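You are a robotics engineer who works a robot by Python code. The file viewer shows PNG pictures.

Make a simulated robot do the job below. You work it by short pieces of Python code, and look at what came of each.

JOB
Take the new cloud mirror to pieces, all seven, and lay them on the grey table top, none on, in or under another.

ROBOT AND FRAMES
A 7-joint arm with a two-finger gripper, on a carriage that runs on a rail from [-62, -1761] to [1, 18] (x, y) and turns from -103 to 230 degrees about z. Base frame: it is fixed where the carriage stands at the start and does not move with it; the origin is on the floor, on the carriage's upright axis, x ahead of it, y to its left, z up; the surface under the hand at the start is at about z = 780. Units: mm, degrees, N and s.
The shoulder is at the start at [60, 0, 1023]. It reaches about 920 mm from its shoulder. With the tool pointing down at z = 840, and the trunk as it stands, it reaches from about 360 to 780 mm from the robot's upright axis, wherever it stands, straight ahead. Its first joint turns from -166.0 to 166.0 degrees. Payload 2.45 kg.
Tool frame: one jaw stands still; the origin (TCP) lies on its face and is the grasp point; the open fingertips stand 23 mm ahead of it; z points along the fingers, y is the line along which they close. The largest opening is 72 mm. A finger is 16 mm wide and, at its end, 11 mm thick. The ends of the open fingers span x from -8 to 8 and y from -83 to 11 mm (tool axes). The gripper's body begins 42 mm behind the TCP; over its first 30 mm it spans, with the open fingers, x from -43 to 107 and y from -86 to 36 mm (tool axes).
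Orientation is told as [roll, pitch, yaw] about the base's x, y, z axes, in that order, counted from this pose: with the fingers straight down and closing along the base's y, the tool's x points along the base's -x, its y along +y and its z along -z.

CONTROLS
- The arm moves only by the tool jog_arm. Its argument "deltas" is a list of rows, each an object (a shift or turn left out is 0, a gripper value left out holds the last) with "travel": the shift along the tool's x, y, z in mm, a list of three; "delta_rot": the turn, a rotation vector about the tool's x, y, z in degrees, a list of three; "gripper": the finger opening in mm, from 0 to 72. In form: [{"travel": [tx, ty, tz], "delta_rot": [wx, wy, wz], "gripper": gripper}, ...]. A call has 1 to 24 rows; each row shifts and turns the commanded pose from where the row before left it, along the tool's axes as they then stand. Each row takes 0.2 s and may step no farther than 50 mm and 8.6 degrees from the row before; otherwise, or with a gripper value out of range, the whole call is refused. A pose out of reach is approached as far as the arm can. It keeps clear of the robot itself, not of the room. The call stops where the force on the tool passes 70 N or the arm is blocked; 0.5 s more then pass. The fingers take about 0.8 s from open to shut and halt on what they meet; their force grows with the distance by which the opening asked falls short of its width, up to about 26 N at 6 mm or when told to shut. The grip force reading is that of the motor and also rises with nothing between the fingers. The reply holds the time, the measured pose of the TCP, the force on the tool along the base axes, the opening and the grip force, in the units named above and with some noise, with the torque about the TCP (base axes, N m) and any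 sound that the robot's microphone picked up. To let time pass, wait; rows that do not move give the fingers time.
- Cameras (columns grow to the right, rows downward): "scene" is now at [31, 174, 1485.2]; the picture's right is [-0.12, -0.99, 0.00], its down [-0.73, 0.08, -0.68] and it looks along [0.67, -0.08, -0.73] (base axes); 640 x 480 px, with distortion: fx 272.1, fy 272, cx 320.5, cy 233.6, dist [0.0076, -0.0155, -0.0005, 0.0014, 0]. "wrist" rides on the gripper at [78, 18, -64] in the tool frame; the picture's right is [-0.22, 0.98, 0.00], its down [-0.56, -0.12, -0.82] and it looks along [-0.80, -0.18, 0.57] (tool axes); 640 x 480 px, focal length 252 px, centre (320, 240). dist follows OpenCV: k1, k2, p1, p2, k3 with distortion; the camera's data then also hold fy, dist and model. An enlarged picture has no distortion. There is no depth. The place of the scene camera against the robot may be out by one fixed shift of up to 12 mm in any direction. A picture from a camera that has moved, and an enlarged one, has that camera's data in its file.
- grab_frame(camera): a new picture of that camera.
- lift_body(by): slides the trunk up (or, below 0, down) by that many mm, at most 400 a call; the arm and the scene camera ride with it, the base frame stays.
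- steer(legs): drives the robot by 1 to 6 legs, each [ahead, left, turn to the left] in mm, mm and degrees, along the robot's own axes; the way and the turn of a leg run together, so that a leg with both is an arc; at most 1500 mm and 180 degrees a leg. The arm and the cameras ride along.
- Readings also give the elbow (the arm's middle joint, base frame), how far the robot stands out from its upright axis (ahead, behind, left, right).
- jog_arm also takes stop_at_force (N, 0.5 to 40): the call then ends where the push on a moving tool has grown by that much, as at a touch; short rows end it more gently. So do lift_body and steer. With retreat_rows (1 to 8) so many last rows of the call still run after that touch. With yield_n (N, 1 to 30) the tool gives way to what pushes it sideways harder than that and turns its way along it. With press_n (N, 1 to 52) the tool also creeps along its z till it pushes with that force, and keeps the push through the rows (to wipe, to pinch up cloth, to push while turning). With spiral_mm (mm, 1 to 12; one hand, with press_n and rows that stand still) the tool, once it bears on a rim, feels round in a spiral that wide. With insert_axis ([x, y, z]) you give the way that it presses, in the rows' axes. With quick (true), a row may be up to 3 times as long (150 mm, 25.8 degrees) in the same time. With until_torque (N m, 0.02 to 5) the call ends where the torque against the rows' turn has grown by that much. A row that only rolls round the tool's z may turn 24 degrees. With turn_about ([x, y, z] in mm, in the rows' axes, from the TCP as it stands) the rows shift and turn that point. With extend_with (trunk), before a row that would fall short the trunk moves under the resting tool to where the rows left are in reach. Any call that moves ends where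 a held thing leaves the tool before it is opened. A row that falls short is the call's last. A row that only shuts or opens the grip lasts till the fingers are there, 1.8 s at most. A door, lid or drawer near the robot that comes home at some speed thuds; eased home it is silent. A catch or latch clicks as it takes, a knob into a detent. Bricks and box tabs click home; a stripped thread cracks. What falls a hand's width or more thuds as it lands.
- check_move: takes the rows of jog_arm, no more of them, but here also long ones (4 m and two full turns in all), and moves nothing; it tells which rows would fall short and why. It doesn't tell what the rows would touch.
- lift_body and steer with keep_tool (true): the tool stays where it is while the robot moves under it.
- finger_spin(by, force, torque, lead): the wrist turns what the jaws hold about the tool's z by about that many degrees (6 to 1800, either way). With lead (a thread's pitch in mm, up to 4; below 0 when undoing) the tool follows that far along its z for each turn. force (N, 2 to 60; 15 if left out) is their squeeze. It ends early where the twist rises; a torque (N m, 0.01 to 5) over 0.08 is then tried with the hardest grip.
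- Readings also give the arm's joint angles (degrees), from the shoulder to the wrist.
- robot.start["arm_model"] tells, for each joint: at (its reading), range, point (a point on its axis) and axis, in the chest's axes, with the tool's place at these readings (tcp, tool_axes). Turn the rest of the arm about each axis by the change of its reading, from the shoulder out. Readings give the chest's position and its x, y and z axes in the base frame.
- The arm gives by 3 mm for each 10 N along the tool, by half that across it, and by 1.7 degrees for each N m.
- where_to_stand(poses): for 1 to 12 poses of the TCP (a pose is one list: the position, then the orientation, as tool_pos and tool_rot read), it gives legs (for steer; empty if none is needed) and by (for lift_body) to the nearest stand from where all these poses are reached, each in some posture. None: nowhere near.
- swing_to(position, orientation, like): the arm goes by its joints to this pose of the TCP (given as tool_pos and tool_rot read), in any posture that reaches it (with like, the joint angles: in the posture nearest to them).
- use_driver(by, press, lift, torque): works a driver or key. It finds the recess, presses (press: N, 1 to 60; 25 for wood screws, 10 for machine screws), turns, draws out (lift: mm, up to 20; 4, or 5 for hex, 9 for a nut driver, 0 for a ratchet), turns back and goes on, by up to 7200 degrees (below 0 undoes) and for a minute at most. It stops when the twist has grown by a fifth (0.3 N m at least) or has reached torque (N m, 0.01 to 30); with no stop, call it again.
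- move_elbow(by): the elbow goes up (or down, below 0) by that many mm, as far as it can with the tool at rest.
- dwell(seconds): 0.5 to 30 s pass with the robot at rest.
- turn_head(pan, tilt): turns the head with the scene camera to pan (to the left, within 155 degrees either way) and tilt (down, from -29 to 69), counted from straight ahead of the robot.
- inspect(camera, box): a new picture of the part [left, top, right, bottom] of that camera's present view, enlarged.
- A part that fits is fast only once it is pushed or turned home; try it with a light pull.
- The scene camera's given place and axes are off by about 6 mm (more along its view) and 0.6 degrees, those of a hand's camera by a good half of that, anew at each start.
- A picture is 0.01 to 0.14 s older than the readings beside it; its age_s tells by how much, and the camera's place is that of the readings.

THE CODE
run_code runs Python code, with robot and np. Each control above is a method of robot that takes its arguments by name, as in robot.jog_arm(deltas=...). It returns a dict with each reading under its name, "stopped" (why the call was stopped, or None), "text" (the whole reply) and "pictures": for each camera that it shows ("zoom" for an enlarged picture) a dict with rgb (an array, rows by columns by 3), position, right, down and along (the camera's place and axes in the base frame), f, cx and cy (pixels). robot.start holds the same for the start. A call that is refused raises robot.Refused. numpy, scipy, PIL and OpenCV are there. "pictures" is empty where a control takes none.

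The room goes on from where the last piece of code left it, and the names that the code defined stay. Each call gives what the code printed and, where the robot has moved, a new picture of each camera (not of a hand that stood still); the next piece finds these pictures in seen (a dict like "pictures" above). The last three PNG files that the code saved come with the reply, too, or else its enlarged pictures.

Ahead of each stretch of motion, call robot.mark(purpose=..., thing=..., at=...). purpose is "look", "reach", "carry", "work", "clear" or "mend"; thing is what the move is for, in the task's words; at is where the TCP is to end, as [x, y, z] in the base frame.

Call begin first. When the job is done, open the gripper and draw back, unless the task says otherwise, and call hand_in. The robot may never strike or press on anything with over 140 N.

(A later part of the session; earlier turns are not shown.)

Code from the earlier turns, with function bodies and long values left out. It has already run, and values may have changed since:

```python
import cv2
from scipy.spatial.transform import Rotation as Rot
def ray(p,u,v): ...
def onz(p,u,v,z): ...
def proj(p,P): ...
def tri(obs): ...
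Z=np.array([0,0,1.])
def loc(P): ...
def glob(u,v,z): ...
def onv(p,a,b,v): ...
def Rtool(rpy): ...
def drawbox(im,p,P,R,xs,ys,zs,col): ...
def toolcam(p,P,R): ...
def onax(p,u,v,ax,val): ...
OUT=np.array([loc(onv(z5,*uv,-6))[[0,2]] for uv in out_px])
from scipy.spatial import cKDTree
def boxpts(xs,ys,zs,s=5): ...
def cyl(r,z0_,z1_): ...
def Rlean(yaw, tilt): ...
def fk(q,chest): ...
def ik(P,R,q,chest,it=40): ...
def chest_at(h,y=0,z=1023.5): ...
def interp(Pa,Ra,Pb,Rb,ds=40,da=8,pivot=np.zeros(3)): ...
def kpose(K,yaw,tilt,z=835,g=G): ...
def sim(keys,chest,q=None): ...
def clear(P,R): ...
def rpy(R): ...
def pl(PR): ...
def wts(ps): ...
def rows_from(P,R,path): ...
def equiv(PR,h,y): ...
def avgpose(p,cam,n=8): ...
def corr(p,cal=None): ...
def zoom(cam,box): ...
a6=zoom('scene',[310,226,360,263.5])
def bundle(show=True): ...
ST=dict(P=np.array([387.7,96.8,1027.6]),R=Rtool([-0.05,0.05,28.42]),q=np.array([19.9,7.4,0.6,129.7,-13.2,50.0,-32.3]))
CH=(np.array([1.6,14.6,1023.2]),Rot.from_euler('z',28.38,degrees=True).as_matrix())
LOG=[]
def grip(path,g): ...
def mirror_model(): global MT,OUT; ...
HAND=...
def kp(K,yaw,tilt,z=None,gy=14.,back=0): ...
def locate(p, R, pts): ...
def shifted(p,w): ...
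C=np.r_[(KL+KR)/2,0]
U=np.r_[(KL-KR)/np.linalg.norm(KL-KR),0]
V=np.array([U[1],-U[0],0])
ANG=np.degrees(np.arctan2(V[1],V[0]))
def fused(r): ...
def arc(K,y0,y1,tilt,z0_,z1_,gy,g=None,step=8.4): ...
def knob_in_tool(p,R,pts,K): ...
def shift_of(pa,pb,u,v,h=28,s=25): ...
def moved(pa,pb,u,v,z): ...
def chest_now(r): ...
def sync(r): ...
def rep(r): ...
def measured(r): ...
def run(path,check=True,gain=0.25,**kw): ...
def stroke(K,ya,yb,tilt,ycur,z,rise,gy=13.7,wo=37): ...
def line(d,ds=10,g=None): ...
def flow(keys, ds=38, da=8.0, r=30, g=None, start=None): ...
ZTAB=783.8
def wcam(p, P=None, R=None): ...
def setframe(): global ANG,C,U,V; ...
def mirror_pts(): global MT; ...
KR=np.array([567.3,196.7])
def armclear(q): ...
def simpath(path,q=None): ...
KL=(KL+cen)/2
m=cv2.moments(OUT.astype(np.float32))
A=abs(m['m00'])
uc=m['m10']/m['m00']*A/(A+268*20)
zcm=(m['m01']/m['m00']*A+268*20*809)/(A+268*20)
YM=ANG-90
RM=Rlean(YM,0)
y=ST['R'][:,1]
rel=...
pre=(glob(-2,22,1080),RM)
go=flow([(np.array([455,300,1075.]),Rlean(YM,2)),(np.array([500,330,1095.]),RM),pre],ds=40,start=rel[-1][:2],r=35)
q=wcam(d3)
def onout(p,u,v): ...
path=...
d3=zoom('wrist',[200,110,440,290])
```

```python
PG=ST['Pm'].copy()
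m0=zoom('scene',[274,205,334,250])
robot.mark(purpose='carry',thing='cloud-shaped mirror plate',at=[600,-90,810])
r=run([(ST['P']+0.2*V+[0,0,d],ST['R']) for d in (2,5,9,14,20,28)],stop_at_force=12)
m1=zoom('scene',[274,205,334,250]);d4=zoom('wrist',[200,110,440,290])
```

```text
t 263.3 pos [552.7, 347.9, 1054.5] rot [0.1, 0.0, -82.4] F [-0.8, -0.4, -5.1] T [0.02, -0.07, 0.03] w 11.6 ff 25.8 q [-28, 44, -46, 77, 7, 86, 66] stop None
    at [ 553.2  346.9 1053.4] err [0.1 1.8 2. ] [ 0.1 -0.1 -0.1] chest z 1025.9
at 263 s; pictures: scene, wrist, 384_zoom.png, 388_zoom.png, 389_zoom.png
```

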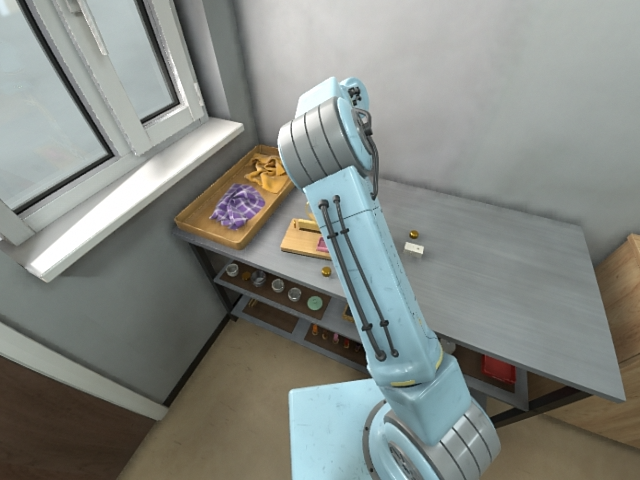

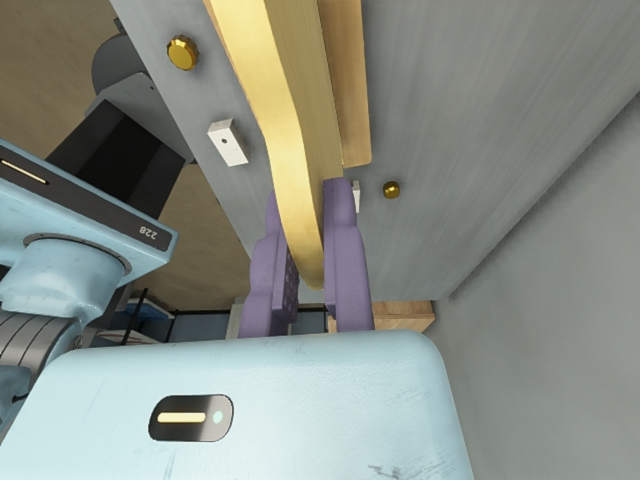

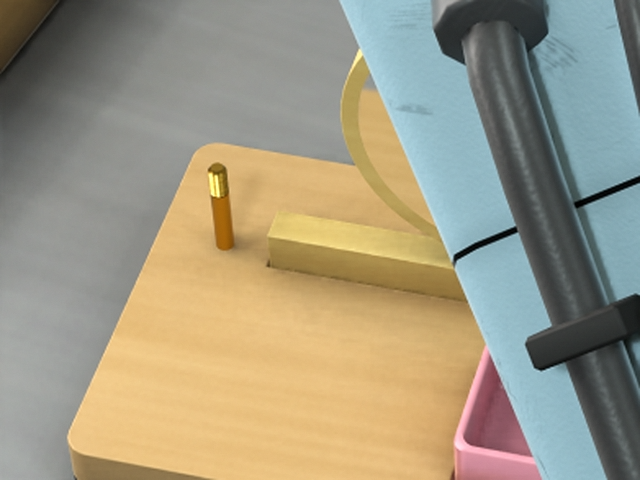

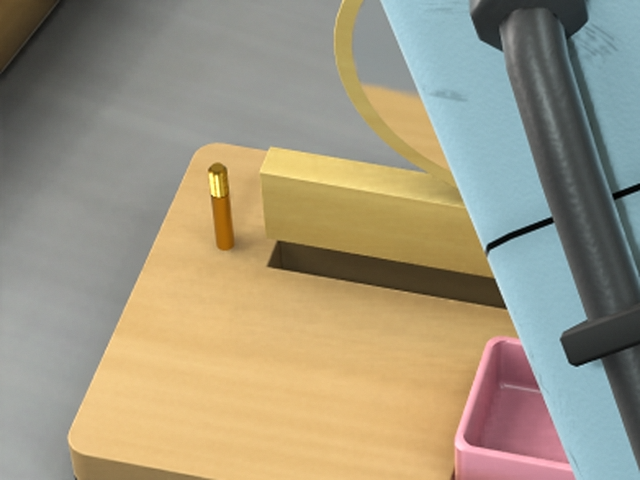

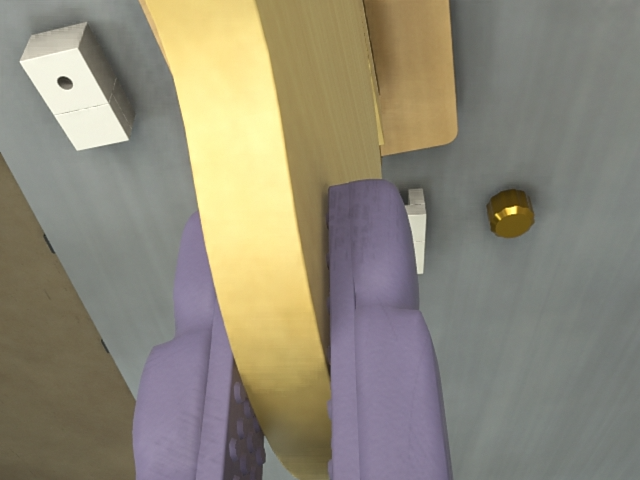

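```python
cm=corr(m1);s0=loc(onz(cm,266,267,805.6));v0=s0[1]+0.5
print('slot',s0,'top before',loc(onv(corr(m0),268,236,v0)),'top',loc(onv(cm,260,171,v0)),'bottom',loc(onv(cm,266,238,v0)))
hbar=loc(onv(cm,260,171,v0))[2]-loc(onv(cm,266,238,v0))[2]
zfoot=loc(onv(corr(m0),268,236,v0))[2]-hbar;LF=PG[2]-zfoot;print('bar',hbar,'foot z',zfoot,'LF',LF)
def Rlay(yaw,beta):  # tool z points beta below the horizontal, fixed jaw underneath
    return Rot.from_euler('z',yaw,degrees=True).as_matrix()@Rot.from_euler('x',-(90-beta),degrees=True).as_matrix()@np.diag([-1.,1,-1])
print(Rlay(0,30)*100)
FOOT=np.array([0,0,LF])
MPTS=np.array([[u+2,y_,PG[2]-z] for u,z in list(OUT)+[(u,zfoot) for u in np.linspace(-135,135,28)]+[(-135,821),(135,821)] for y_ in (0,-12)])
def fpose(F,yaw,beta,h=0): R=Rlay(yaw,beta);return np.r_[F,ZTAB+h]-R@FOOT,R
def plan(F,yaw):
    t=fpose(F,yaw,48,6)
    return flow([(ST['P']+[0,0,42],ST['R']),(ST['P']-110*U+[0,0,48],Rlay(YM+3,90)),(np.array([t[0][0]-5,t[0][1]+60,1062]),Rlay(yaw-8,80)),(t[0]+[0,0,25],Rlay(yaw,52)),t],ds=30,da=7,r=22)
for F,yaw in (((560,-290),0),((520,-270),-20),((480,-245),-35)):
    path=plan(np.array(F),yaw)
    low=[fpose(F,yaw,b) for b in (48,40,32,24,16)]
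    q=ST['q'].copy();qs=[]
    for p in path+low: q,e=ik(p[0],p[1],q,chest_now(LOG[-1]));qs.append(q)
    fin=fpose(F,yaw,0);X=fin[0]+MPTS@fin[1].T
    print(F,yaw,len(path),'flat extent',X.min(0),X.max(0),'q',qs[len(path)].round(),qs[-1].round(),'elbow',fk(q,CH)[2][3],'wrist',fk(q,CH)[2][5])
    print(robot.check_move(deltas=rows_from(ST['P'],ST['R'],path[::2]+low))['text'])
```

```text
slot [135.9  -9.4 805.6] top before [134.3  -8.9 819.8] top [135.1  -8.9 848.6] bottom [135.2  -8.9 818.7]
bar 29.903562427640964 foot z 789.8997508036185 LF 234.97255419886972
[[-100.     0.     0. ]
 [   0.    50.   -86.6]
 [   0.   -86.6  -50. ]]
(560, -290) 0 21 flat extent [ 423.  -290.   783.8] [693.  -42.  795.8] q [  3.  47. -47. 104. -26.  39.  -6.] [-17.  82. -60. 101. -29.  43.  19.] elbow [ 360.9  309.2 1061.2] wrist [560.1 110.4 895.8]
every row is in reach
(520, -270) -20 21 flat extent [ 391.3 -315.5  783.8] [674.5 -37.2 795.8] q [  6.  52. -45.  91. -27.  63.  -3.] [ -4.  81. -52.  78. -38.  81.   7.] elbow [ 410.6  236.9 1065.2] wrist [657.  106.2 895.8]
every row is in reach
(480, -245) -35 20 flat extent [ 367.8 -321.3  783.8] [664.2 -23.8 795.8] q [  9.  54. -44.  85. -27.  78.  -0.] [  4.  84. -50.  61. -45. 108.  -3.] elbow [ 436.8  182.7 1044.4] wrist [709.7  83.  895.8]
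every row is in reach
at 263 s; pictures: scene, wrist
```

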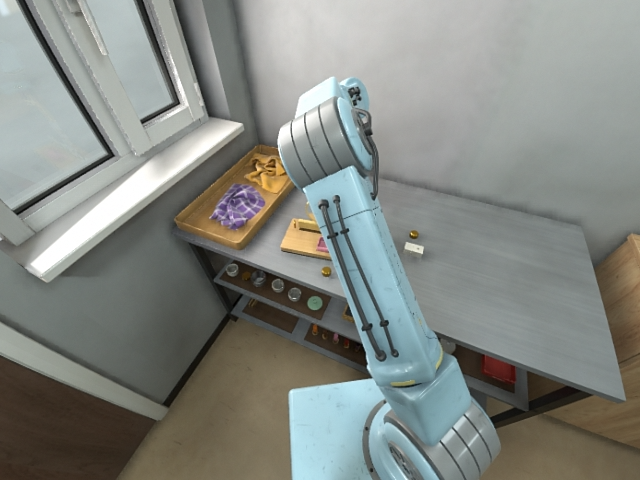

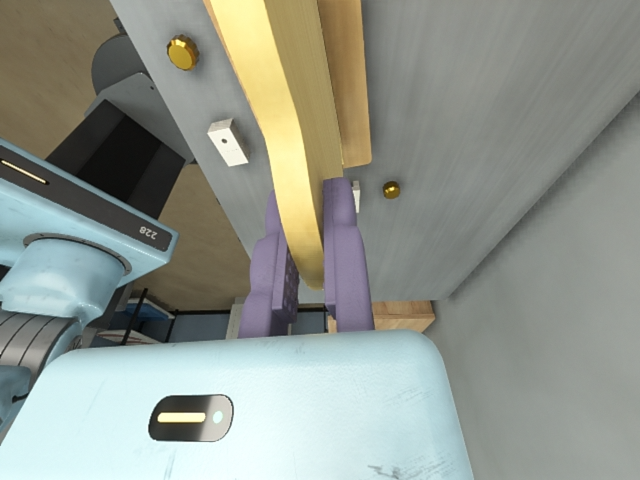

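```python
FM=np.array([570,-290.]);YF=-4
t=fpose(FM,YF,50,12)
path=flow([(ST['P']+[0,0,52],ST['R']),(ST['P']-110*U+[0,0,56],Rlay(YM+8,90)),(np.array([t[0][0]-5,t[0][1]+70,1070]),Rlay(YF-10,80)),(t[0]+[0,0,25],Rlay(YF,54)),t],ds=27,da=6.5,r=22)
path=path[:-1]+interp(*path[-2][:2],*t,ds=13)
obst=np.array([np.r_[KR,843],np.r_[KL,843],[655,110,804],[582,100,807],[412,230,807]])
print(len(path),[(round(cKDTree(p[0]+MPTS@p[1].T).query(obst)[0].min()),round((p[0]+MPTS@p[1].T)[:,2].min())) for p in path])
robot.mark(purpose='carry',thing='cloud-shaped mirror plate',at=[float(x) for x in fpose(FM,YF,18)[0]])
r=run(path)
d4=zoom('wrist',[200,110,440,290]);e5=zoom('scene',[400,170,640,350])
print('foot',ST['Pm']+ST['Rm']@FOOT)
```

```text
24 [(16, 845), (25, 865), (28, 871), (29, 872), (31, 873), (31, 874), (29, 871), (27, 866), (34, 862), (51, 859), (56, 855), (64, 852), (80, 849), (102, 847), (128, 844), (157, 842), (187, 840), (219, 834), (256, 825), (285, 817), (302, 812), (304, 809), (298, 802), (292, 796)]
t 269.0 pos [579.5, -138.4, 975.7] rot [-39.9, -0.1, -4.0] F [0.6, -0.6, -5.9] T [0.48, -0.05, -0.03] w 11.6 ff 26.2 q [7, 47, -45, 97, -25, 48, -10] stop None
    at [ 580.1 -138.1  975.6] err [-0.5  1.8  1.2] [0.1 0.  0.1] chest z 1025.9
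foot [ 569.7 -288.6  795.4]
at 269 s; pictures: scene, wrist, 398_zoom.png, 399_zoom.png
```

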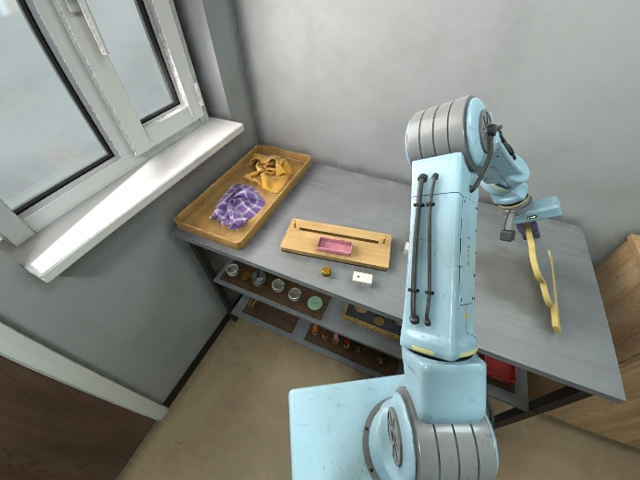

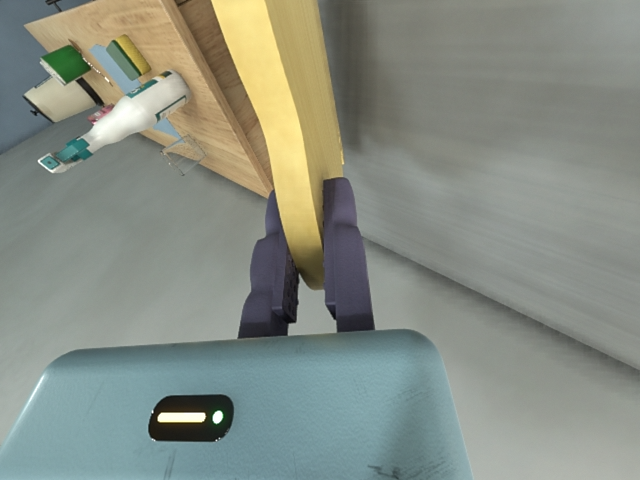

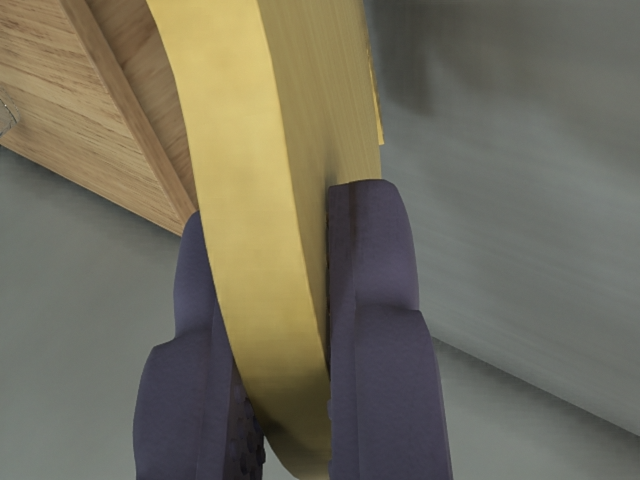

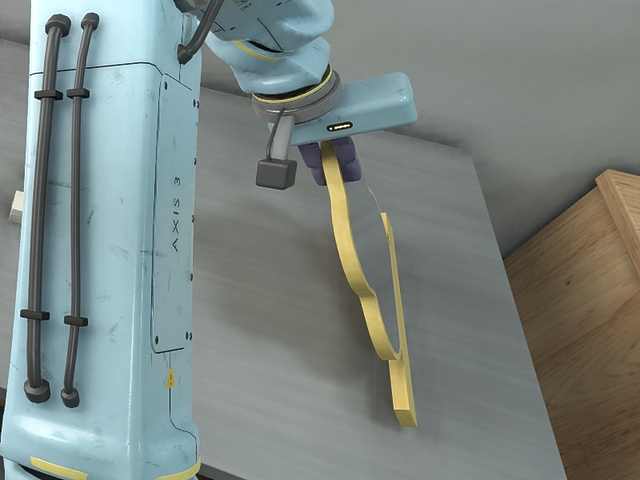

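```python
r=run([(ST['P']-[0,0,d],ST['R']) for d in (3,5,6.5,8,9.3,10.6,11.9,13.2,14.5,15.8,17,18.2,19.4)],stop_at_force=2.0)
print('foot',ST['Pm']+ST['Rm']@FOOT)
e5=zoom('scene',[480,220,640,340])
```

```text
t 271.6 pos [580.6, -138.5, 962.5] rot [-40.1, 0.1, -4.0] F [0.4, 0.4, -4.7] T [0.36, -0.07, 0.01] w 11.6 ff 26.2 q [7, 48, -45, 97, -25, 46, -9] stop stopped in row 10: the force on the tool changed by as much as was asked; the commanded pose now lies on the row's line, as far along as the tool got
    {'stopped in row 10': "the force on the tool changed by as much as was asked; the commanded pose now lies on the row's line, as far along as the tool got"}
    at [ 581. -139.  962.] err [0.5 0.1 6.4] [-0.1  0.1  0.1] chest z 1025.9
foot [ 570.4 -289.9  782.2]
at 272 s; pictures: scene, wrist, 404_zoom.png
```

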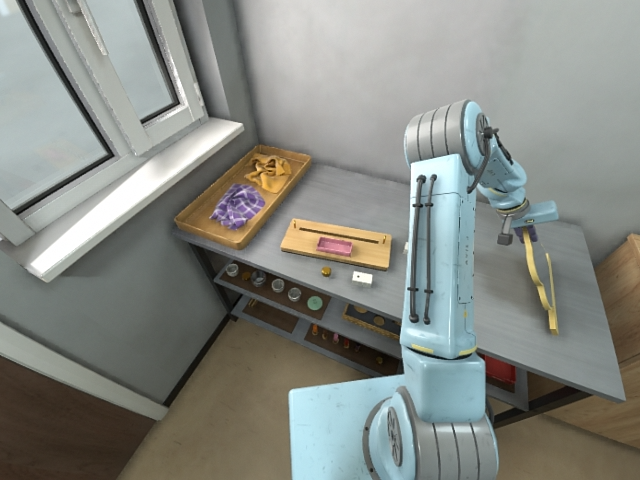

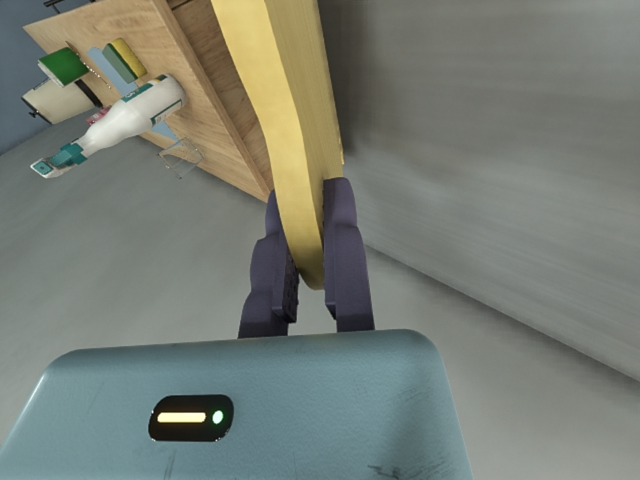

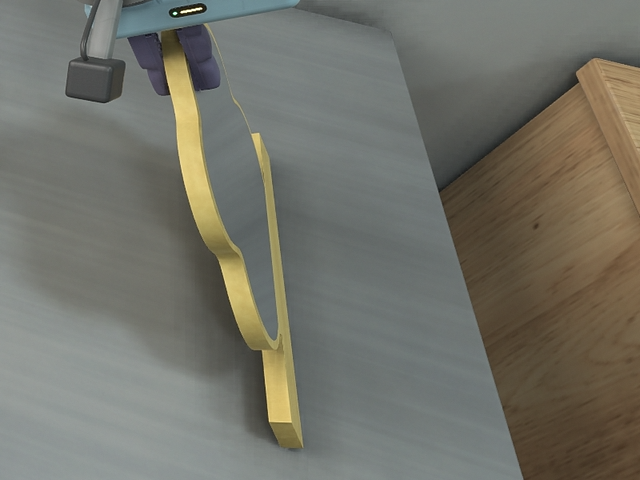

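```python
FOOT=np.array([0,0,234.]);piv=ST['P']+ST['R']@FOOT;print(piv)
path=[]
for b in (47,42.5,38,33.5,29,24.5,20.5,18):
    R=Rlay(YF,b);path.append((piv-[0,0,2.0*(50-b)/32]-R@FOOT,R))
P,R=path[-1]
print({k:round((P+h@R.T)[:,2].min()) for k,h in HAND.items()})
r=run(path)
print('foot',ST['Pm']+ST['Rm']@FOOT,r['elbow'])
d4=zoom('wrist',[200,110,440,290]);e5=zoom('scene',[400,190,600,340])
```

```text
[ 570.5 -289.1  784. ]
{'body': 841, 'dark': 851, 'fl': 839, 'wr': 841, 'cam': 830, 'fing': 833}
t 273.5 pos [584.7, -66.0, 853.6] rot [-71.9, -0.1, -4.2] F [0.0, -0.3, -4.9] T [0.61, -0.03, 0.01] w 11.6 ff 26.1 q [-12, 79, -57, 94, -31, 52, 15] stop None
    at [584.8 -66.2 853.9] err [-1.2  1.2  0.4] [ 0.1 -0.  -0.2] chest z 1025.9
foot [ 568.6 -288.   781.2] [380.5, 281.5, 1079.8]
at 273 s; pictures: scene, wrist, 409_zoom.png, 410_zoom.png
```

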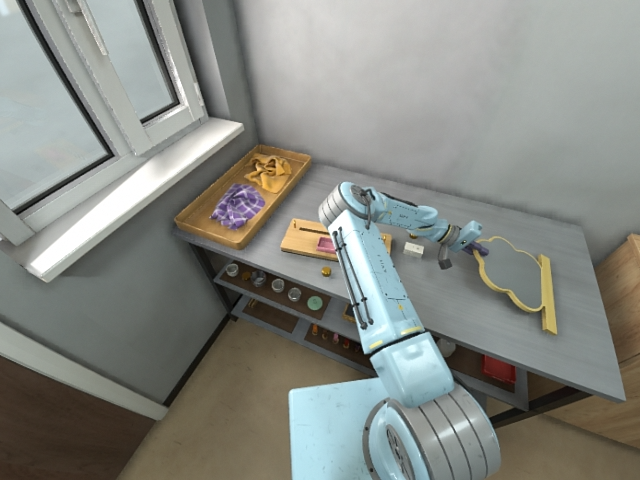

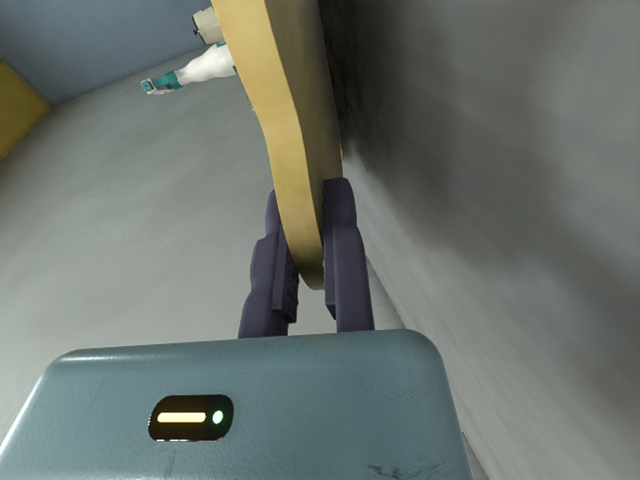

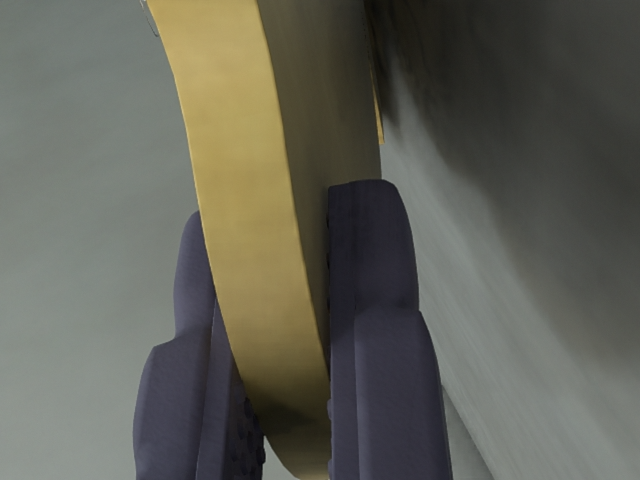

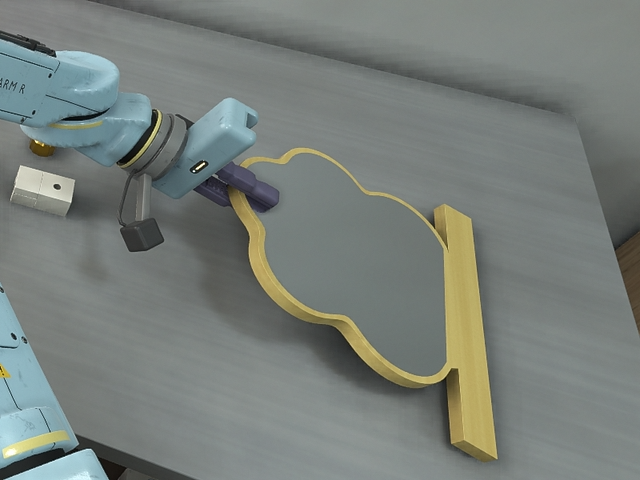

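```python
R=Rlay(YF,16.5);P=piv-[0,0,5.0]-R@FOOT
r=run([(P,R)])
d=-Rlay(YF,0)[:,2];footW=np.array([569.3,-288.5,ZTAB]);LE=248.
def epose(beta,s,hE):
    R=Rlay(YF,beta);E=footW+d*np.sqrt(LE**2-hE**2)+Z*hE
    return E-R@[0,0,s],R
E0=ST['P']+ST['R']@[0,0,-14];h0=E0[2]-ZTAB
footW=E0-d*np.sqrt(LE**2-h0**2)-Z*h0;print(footW,h0)
assert r['force'][2]>-4.6
hA=1.5+11*np.cos(np.radians(42))+37*np.sin(np.radians(42))
path=[(ST['P'],ST['R'],26)]+[(*epose(16.5+25.5*f,-14,h0+(hA-h0)*f),g) for f,g in zip((.08,.22,.38,.54,.7,.84,.94,1),(38,50,62,68,68,68,68,68))]
robot.mark(purpose='carry',thing='cloud-shaped mirror plate (lower its top edge on one finger)',at=[float(x) for x in epose(62,23,6.5)[0]])
r=run(path)
d4=zoom('wrist',[200,110,440,290]);e5=zoom('scene',[430,210,530,285])
print('tip corner',ST['Pm']+ST['Rm']@[0,11,23])
```

```text
t 274.0 pos [585.8, -62.4, 845.7] rot [-73.9, -0.1, -4.3] F [0.0, 1.5, -3.0] T [0.15, -0.01, -0.06] w 11.6 ff 25.7 q [-13, 82, -58, 92, -32, 54, 15] stop None
    at [586.2 -63.2 845.6] err [0.1 1.7 0.5] [-0.4 -0.  -0.4] chest z 1025.9
[ 570.4 -290.   783.8] 65.77853884900969
t 276.5 pos [586.2, -54.2, 808.0] rot [-47.9, 0.0, -3.9] F [0.3, 1.0, -2.5] T [-0.03, -0.02, 0.0] w 67.3 ff 0.0 q [-3, 69, -44, 95, -22, 41, 11] stop None
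    at [586.5 -55.  807.9] err [-0.4  0.3 -0.5] [ 0.1 -0.   0.1] chest z 1025.9
tip corner [585.8 -64.7 784.3]
at 276 s; pictures: scene, wrist, 418_zoom.png, 419_zoom.png
```

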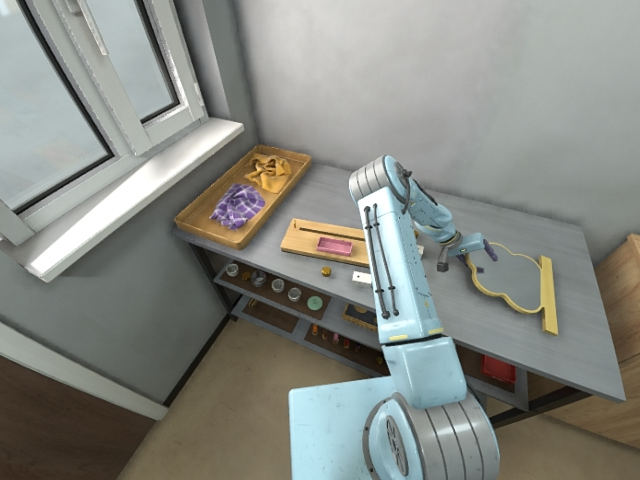

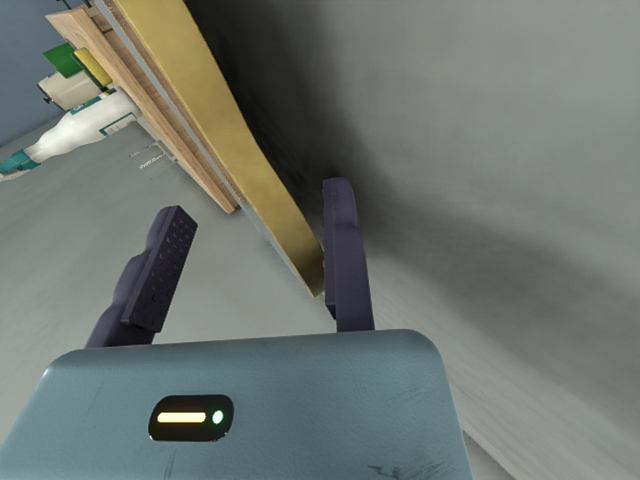

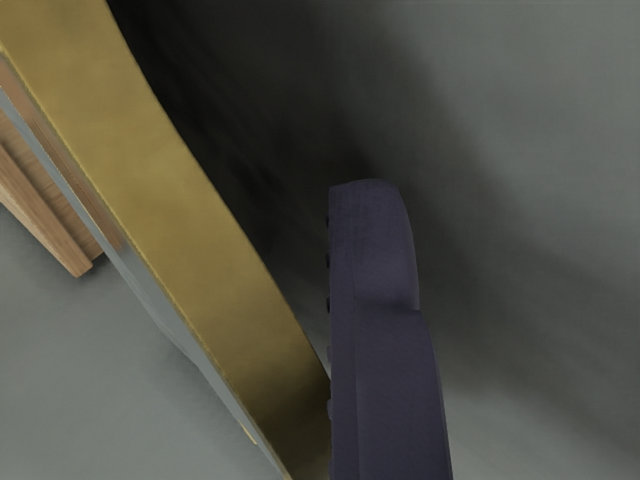

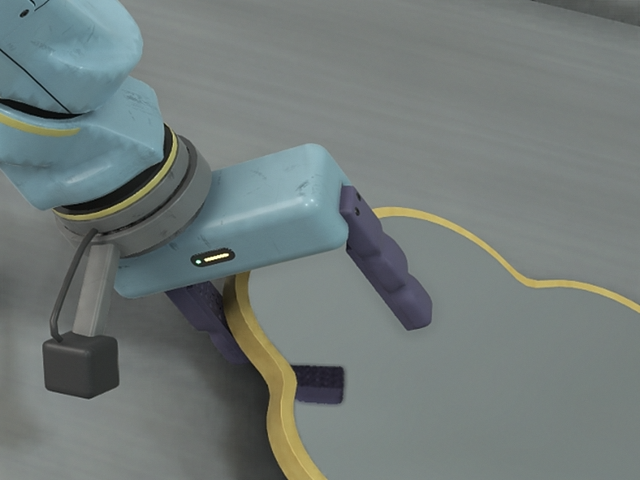

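```python
path=[]
for f in np.r_[np.linspace(0,0.8,9)[1:],0.86,0.92,0.96,1.0]:
    b=42+20*f;s=-14+37*f
    path.append((*epose(b,s,1.3+11*np.cos(np.radians(b))+(23-s)*np.sin(np.radians(b))),None))
P,R=path[-1][:2]
path+=[(P+d*k,R,None) for k in (1.2,3,8)]
r=run(path)
d4=zoom('wrist',[200,80,440,260]);e5=zoom('scene',[420,200,600,335])
print('tip corner',ST['Pm']+ST['Rm']@[0,11,23]);print(r['text'])
```

```text
t 279.9 pos [588.2, -24.4, 810.9] rot [-28.0, 0.0, -3.7] F [-0.2, -0.3, -0.5] T [0.02, -0.01, -0.01] w 67.3 ff 0.2 q [7, 58, -30, 97, -15, 38, 3] stop None
    at [589.4 -24.3 810.1] err [ 0.4 -0.3 -0.4] [ 0.  -0.   0.2] chest z 1025.9
tip corner [589.3 -25.4 784.6]
time: 279.9
tool_pos: [588.2, -24.4, 810.9]
tool_rot: [-28.0, 0.0, -3.7]
force: [-0.2, -0.3, -0.5]
torque: [0.02, -0.01, -0.01]
grip_width: 67.3
finger_force: 0.2
joint angles: [7.2, 58.0, -29.5, 97.1, -15.4, 37.8, 2.8]
elbow: [396.6, 154.4, 1208.5]
joints allow a turn about the tool's z of: [250.0, -210.0]
trunk travel left (down, up): [-509.0, 81.0]
robot x, y, heading: [-0.5, 13.0, 28.3]
stands out: [607.0, 1112.0, 245.0, 1775.0]
chest position: [2.0, 15.5, 1025.9]
chest axes: [[0.8796, 0.4757, 0.0], [-0.4757, 0.8796, 0.0001], [0.0, -0.0001, 1.0]]
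head pan, tilt: [-6.6, 47.2]
at 280 s; pictures: scene, wrist, 424_zoom.png, 425_zoom.png
```

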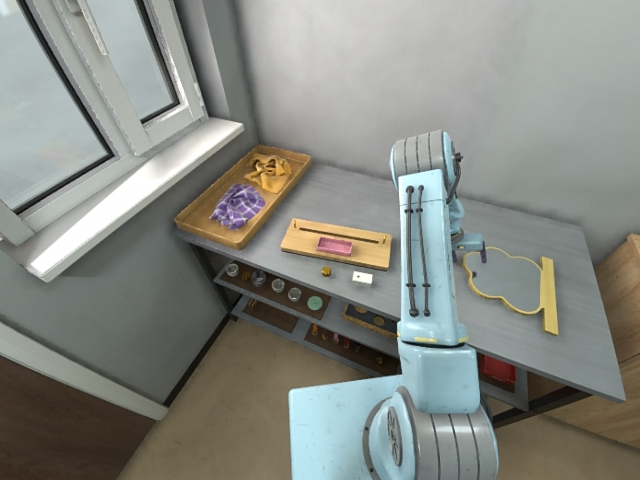

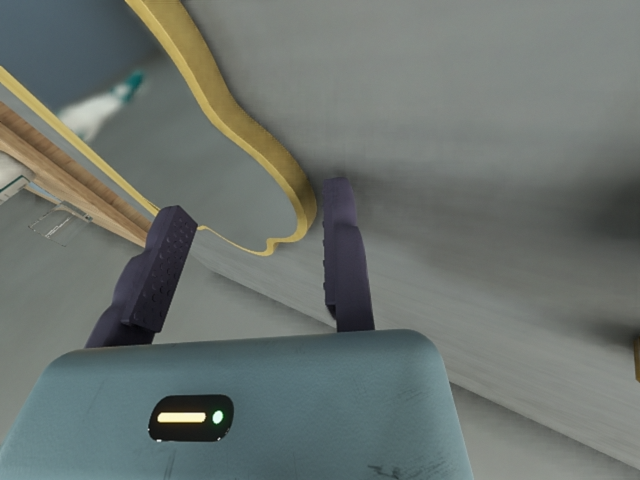

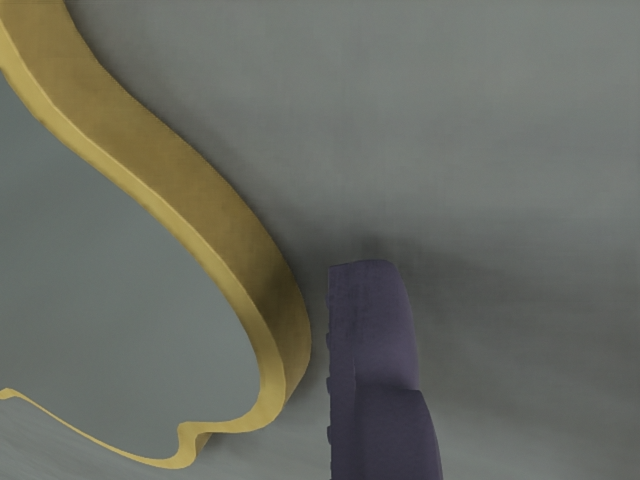

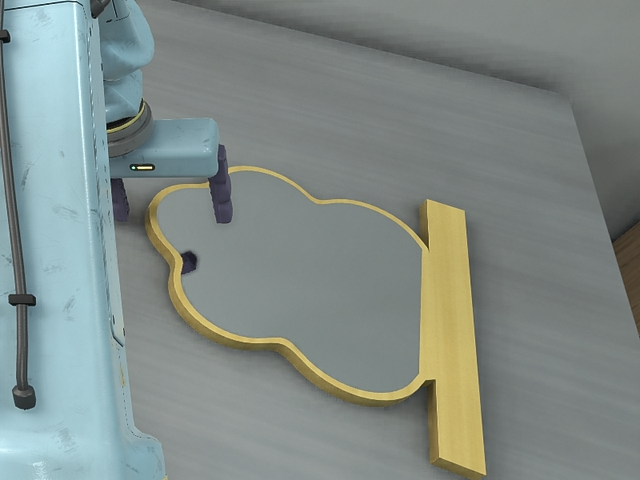

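```python
t1=zoom('scene',[310,226,360,263.5]);t2=zoom('scene',[272,200,400,296])
print(moved(a6,t1,74,305,805.6),moved(a6,t1,515,385,805.6))
rel=[(ST['P']+d*3+[0,0,18],ST['R'],67),(ST['P']+d*14+[0,0,48],Rlay(YF-4,67),67),(ST['P']+d*42+[-8,0,74],Rlay(YF-10,72),67)]
robot.mark(purpose='clear',thing='cloud-shaped mirror plate',at=[float(x) for x in rel[-1][0]])
r=run(rel)
pre=(glob(0,-56.5+33.5,872),RM)
go=flow([(np.array([540,170,905.]),Rlay(-45,86)),(pre[0]+[0,-25,25],Rlay(YM+5,90)),pre],ds=40,r=30)
robot.mark(purpose='reach',thing='pink tray of the cloud mirror',at=[float(x) for x in glob(0,-33,832)])
print(len(go),[round(min(cKDTree(p[0]+h@p[1].T).query(obst)[0].min() for h in list(HAND.values())+[boxpts((-8,8),(-67,-80),(23,-42))])) for p in go])
r=run(go)
d3=zoom('wrist',[130,0,430,225])
```

```text
(array([-0.4, -1. , -0. ]), 0.98) (array([-1.2, -1.3, -0. ]), 0.99)
t 281.0 pos [582.8, 18.5, 886.0] rot [-18.1, -0.5, -13.9] F [0.7, 0.4, 0.3] T [0.02, 0.01, 0.05] w 67.3 ff 0.0 q [8, 47, -26, 97, -11, 50, 1] stop None
    at [583.6  18.  885.1] err [-0.5  0.   0.5] [-0.1 -0.4  0.1] chest z 1025.9
10 [69, 62, 71, 51, 41, 45, 65, 84, 94, 86]
t 283.5 pos [523.2, 342.6, 872.1] rot [-0.3, -0.2, -82.6] F [0.0, 0.1, 0.0] T [-0.02, -0.02, 0.02] w 67.3 ff 0.0 q [-25, 52, -34, 93, 22, 54, 72] stop None
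    at [524.6 341.8 872.2] err [ 0.4 -1.4  0.2] [-0.2  0.2 -0.3] chest z 1026.0
at 283 s; pictures: scene, wrist, 427_zoom.png, 428_zoom.png, 435_zoom.png
```

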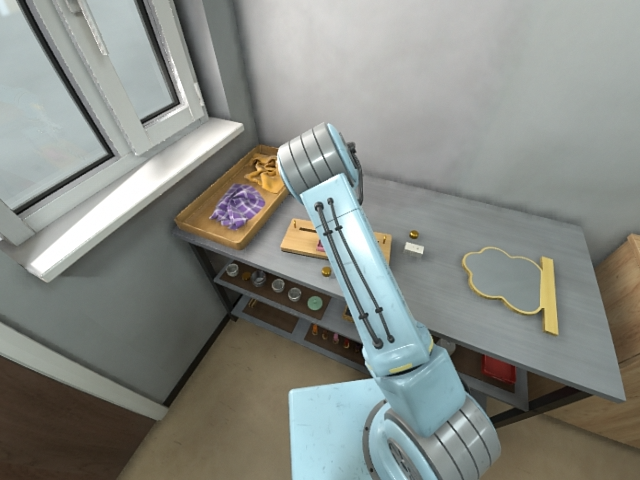

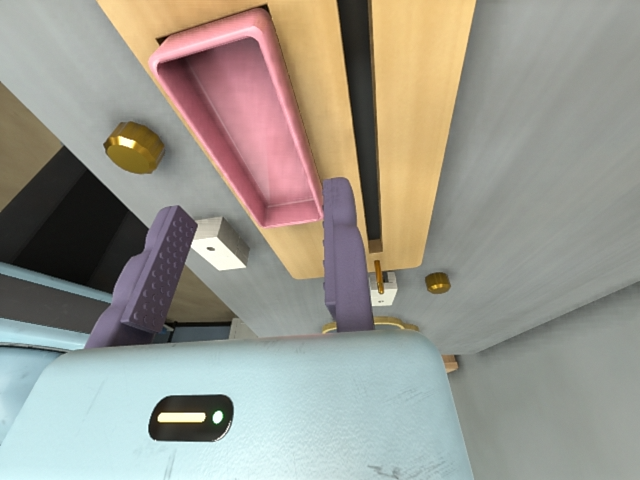

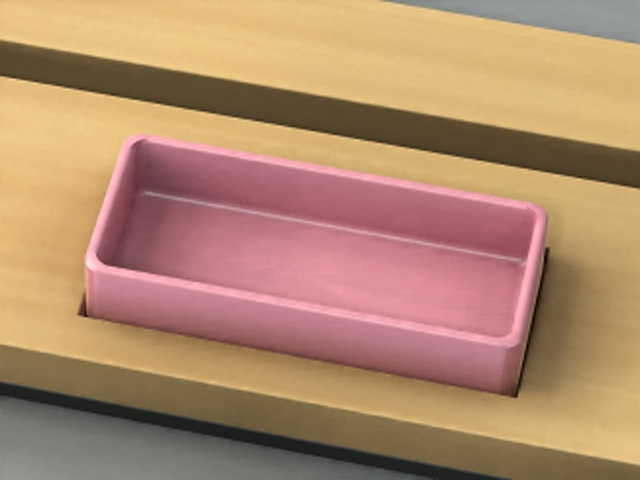

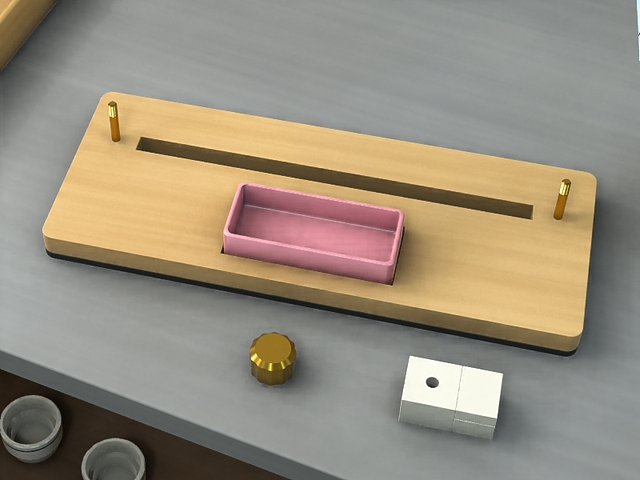

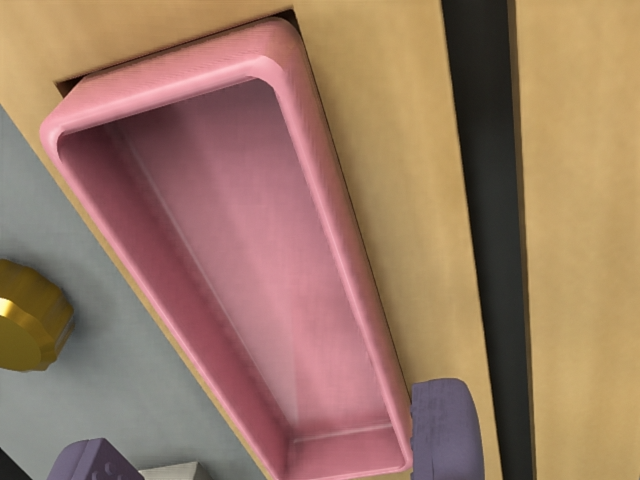

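```python
q=wcam(d3)
pa,pb=loc(onz(q,54,83,805.6)),loc(onz(q,294,8,805.6));print(pa,pb,loc(onz(q,408,390,805.6)))
vc=(pa[1]+pb[1])/2;wd=pb[1]-pa[1]-1.2;print(vc,wd)
print('rim z',loc(onv(q,150,300,vc-wd/2)),'floor',loc(onv(corr(t1),330,226,vc+wd/2-3-2.5)))
assert abs(vc+56.5)<4
ST['P']=ST['P']+0.4*(ST['Pm']-ST['P'])
vb=vc+wd/2
path=[(glob(0,vb+9,857),RM,66),(glob(0,vb+7,843),RM,63),(glob(0,vb+5,833),RM,60),(glob(0,vb,832.5),RM,54),(glob(0,vb,832.5),RM,wd-5)]
r=run(path)
ZTR=ST['Pm'][2]
assert abs(r['grip_width']-wd)<4 and r['finger_force']>8
robot.mark(purpose='carry',thing='pink tray of the cloud mirror',at=[490,55,820])
F=np.array(r['force'])
r=run([(ST['P']+[F[0]*.15,F[1]*.15,k],ST['R']) for k in (3,8,15,24)],stop_at_force=7)
d4=zoom('wrist',[100,0,460,270]);e5=zoom('scene',[272,200,400,296])
```

```text
[ 54.4 -82.5 805.6] [ 54.2 -32.9 805.6] [-37.5 -32.8 805.6]
-57.71458036959689 48.34041103200004
rim z [ 17.1 -81.9 821.8] floor [  1.1 -39.  804.6]
t 285.4 pos [514.9, 342.9, 834.1] rot [0.2, -0.2, -82.5] F [0.9, 0.0, 0.1] T [-0.01, -0.01, 0.03] w 47.3 ff 17.3 q [-25, 54, -31, 96, 26, 48, 72] stop None
    at [514.8 342.7 834. ] err [0.9 1.  1.5] [-0.1 -0.2 -0.2] chest z 1025.9
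t 286.9 pos [513.1, 342.9, 856.7] rot [0.2, -0.2, -82.5] F [0.6, 0.1, -0.9] T [0.03, -0.04, 0.01] w 47.3 ff 17.7 q [-26, 52, -33, 96, 24, 51, 72] stop None
    at [513.6 342.4 856.5] err [-0.6  0.4 -0.1] [-0.  -0.1 -0.2] chest z 1025.9
at 287 s; pictures: scene, wrist, 443_zoom.png, 444_zoom.png
```

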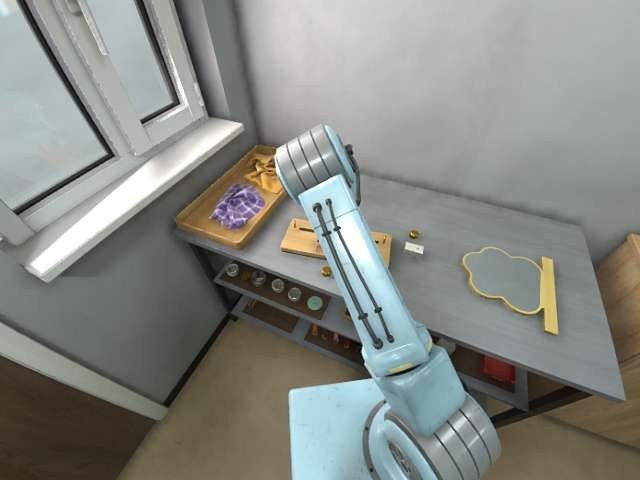

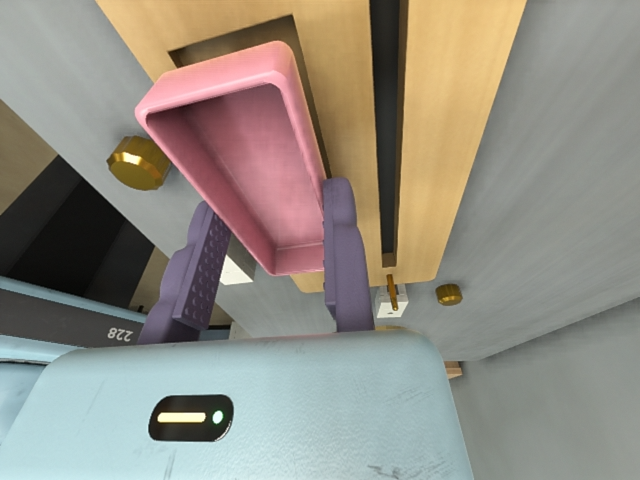

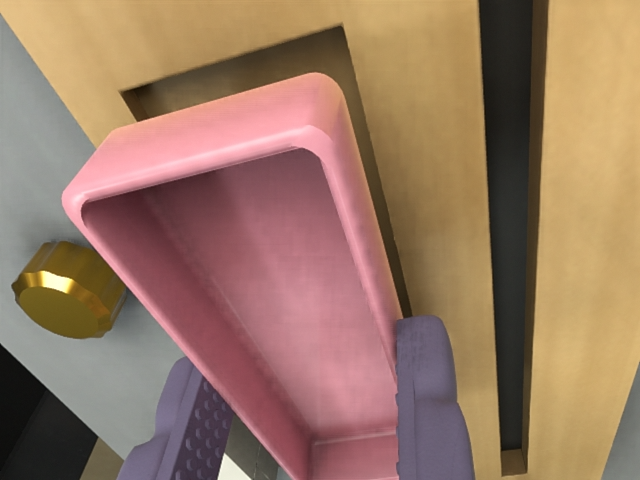

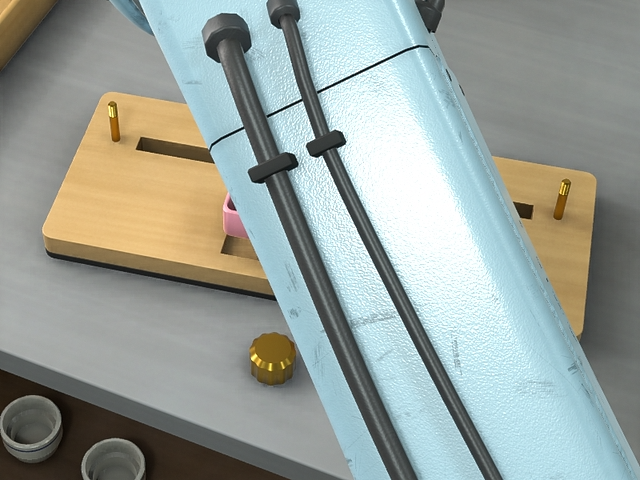

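```python
q=wcam(d4)
def onu(p,a,b,u):
    o,dd=ray(p,a,b);return o+dd*(u-(o-C)@U)/(dd@U)
ue=loc(onz(q,230,58,805.6))[0]-0.7
zb=onu(q,215,101,ue)[2];hb=ST['Pm'][2]-zb;print(ue,zb,hb)
assert 26<hb<42
Rt=Rlean(-92,0);Pt=np.array([490,55,ZTAB+hb+5])
path=flow([(np.array([508,290,876.]),Rlean(-84,0)),(np.array([491,75,874.]),Rt),(Pt+[0,0,22],Rt),(Pt,Rt)],ds=28,r=20)
robot.mark(purpose='carry',thing='pink tray of the cloud mirror',at=[490,55,float(ZTAB+hb)])
r=run(path)
r=run(line([0,0,-13],1.3),stop_at_force=2.5)
d4=zoom('wrist',[100,0,460,270])
```

```text
54.195718801650436 825.7821515876356 30.698118419696243
t 289.7 pos [490.1, 55.2, 818.9] rot [0.0, 0.2, -91.7] F [0.3, 0.0, 0.3] T [0.0, -0.06, 0.0] w 47.3 ff 17.4 q [8, 46, -24, 120, 40, 28, 43] stop None
    at [489.8  54.5 818.1] err [-0.2 -0.5 -1.5] [0.2 0.  0.3] chest z 1026.0
t 290.7 pos [490.5, 54.8, 818.7] rot [0.0, 0.2, -91.7] F [0.3, -0.6, -0.3] T [-0.05, 0.01, 0.01] w 47.3 ff 17.3 q [8, 46, -24, 120, 40, 28, 43] stop stopped in row 2: the force on the tool changed by as much as was asked; the commanded pose now lies on the row's line, as far along as the tool got
    {'stopped in row 2': "the force on the tool changed by as much as was asked; the commanded pose now lies on the row's line, as far along as the tool got"}
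    at [490.1  54.2 817.9] err [ 0.1 -0.6 11.9] [ 0.1 -0.   0.2] chest z 1025.9
at 291 s; pictures: scene, wrist, 452_zoom.png
```

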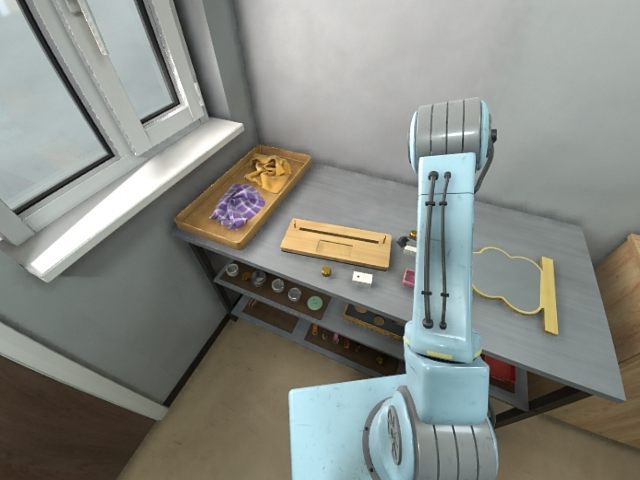

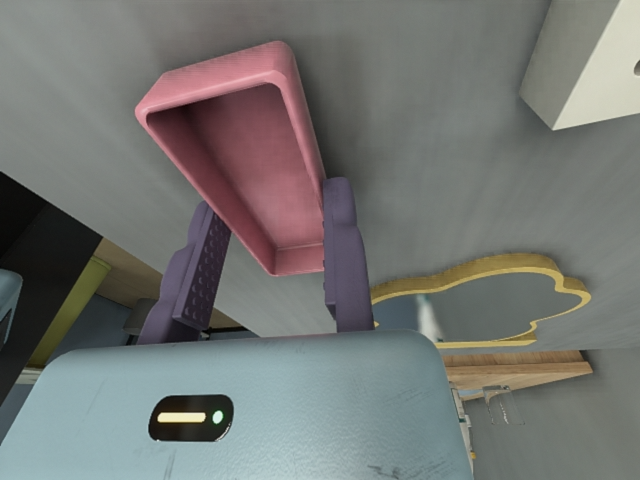

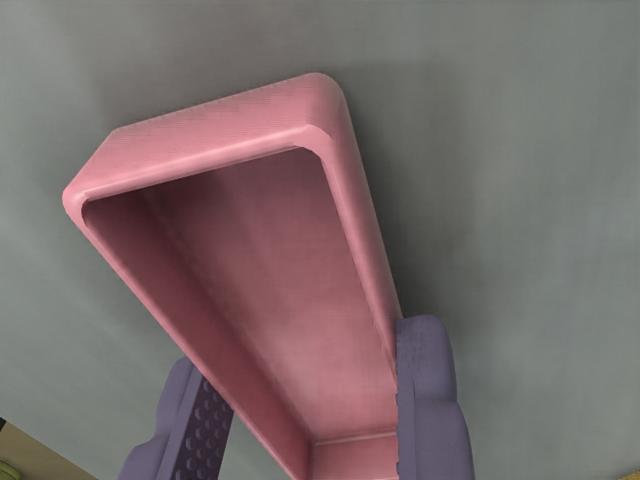

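```python
y=ST['R'][:,1];R=ST['R'];P=ST['P']
rel=[(P,R,64),(P+5*y+[0,0,2],R,68),(P+8*y+[0,0,22],R,72),(P+8*y+[0,0,50],R,72)]
rel+=flow([(np.array([440,60,1010.]),R)],ds=38,start=rel[-1][:2],g=72)
robot.mark(purpose='clear',thing='pink tray',at=[440,60,1010])
r=run(rel)
e5=zoom('scene',[265,185,445,320]);e6=zoom('scene',[420,210,600,345]);d4=zoom('wrist',[150,0,510,270])
print([ (l['time'],k,l[k]) for l in LOG for k in l if 'sound' in k or 'heard' in k])
print(set(k for l in LOG for k in l if not k.startswith('stopped')))
```

```text
t 293.2 pos [440.1, 61.8, 1010.0] rot [0.0, 0.2, -91.7] F [0.2, -0.4, 0.2] T [-0.01, -0.01, 0.0] w 72.0 ff 0.1 q [-13, 20, -47, 123, 8, 52, 59] stop None
    at [ 440.7   61.4 1010.3] err [0.7 1.5 0.2] [ 0. -0. -0.] chest z 1025.9
[]
{'chest position', 'text', 'grip_width', 'pictures', "joints allow a turn about the tool's z of", 'head pan, tilt', 'stands out', 'tool_rot', 'tool_pos', 'force', 'robot x, y, heading', 'trunk travel left (down, up)', 'finger_force', 'joint angles', 'elbow', 'chest axes', 'time', 'torque'}
at 293 s; pictures: scene, wrist, 457_zoom.png, 458_zoom.png, 459_zoom.png
```

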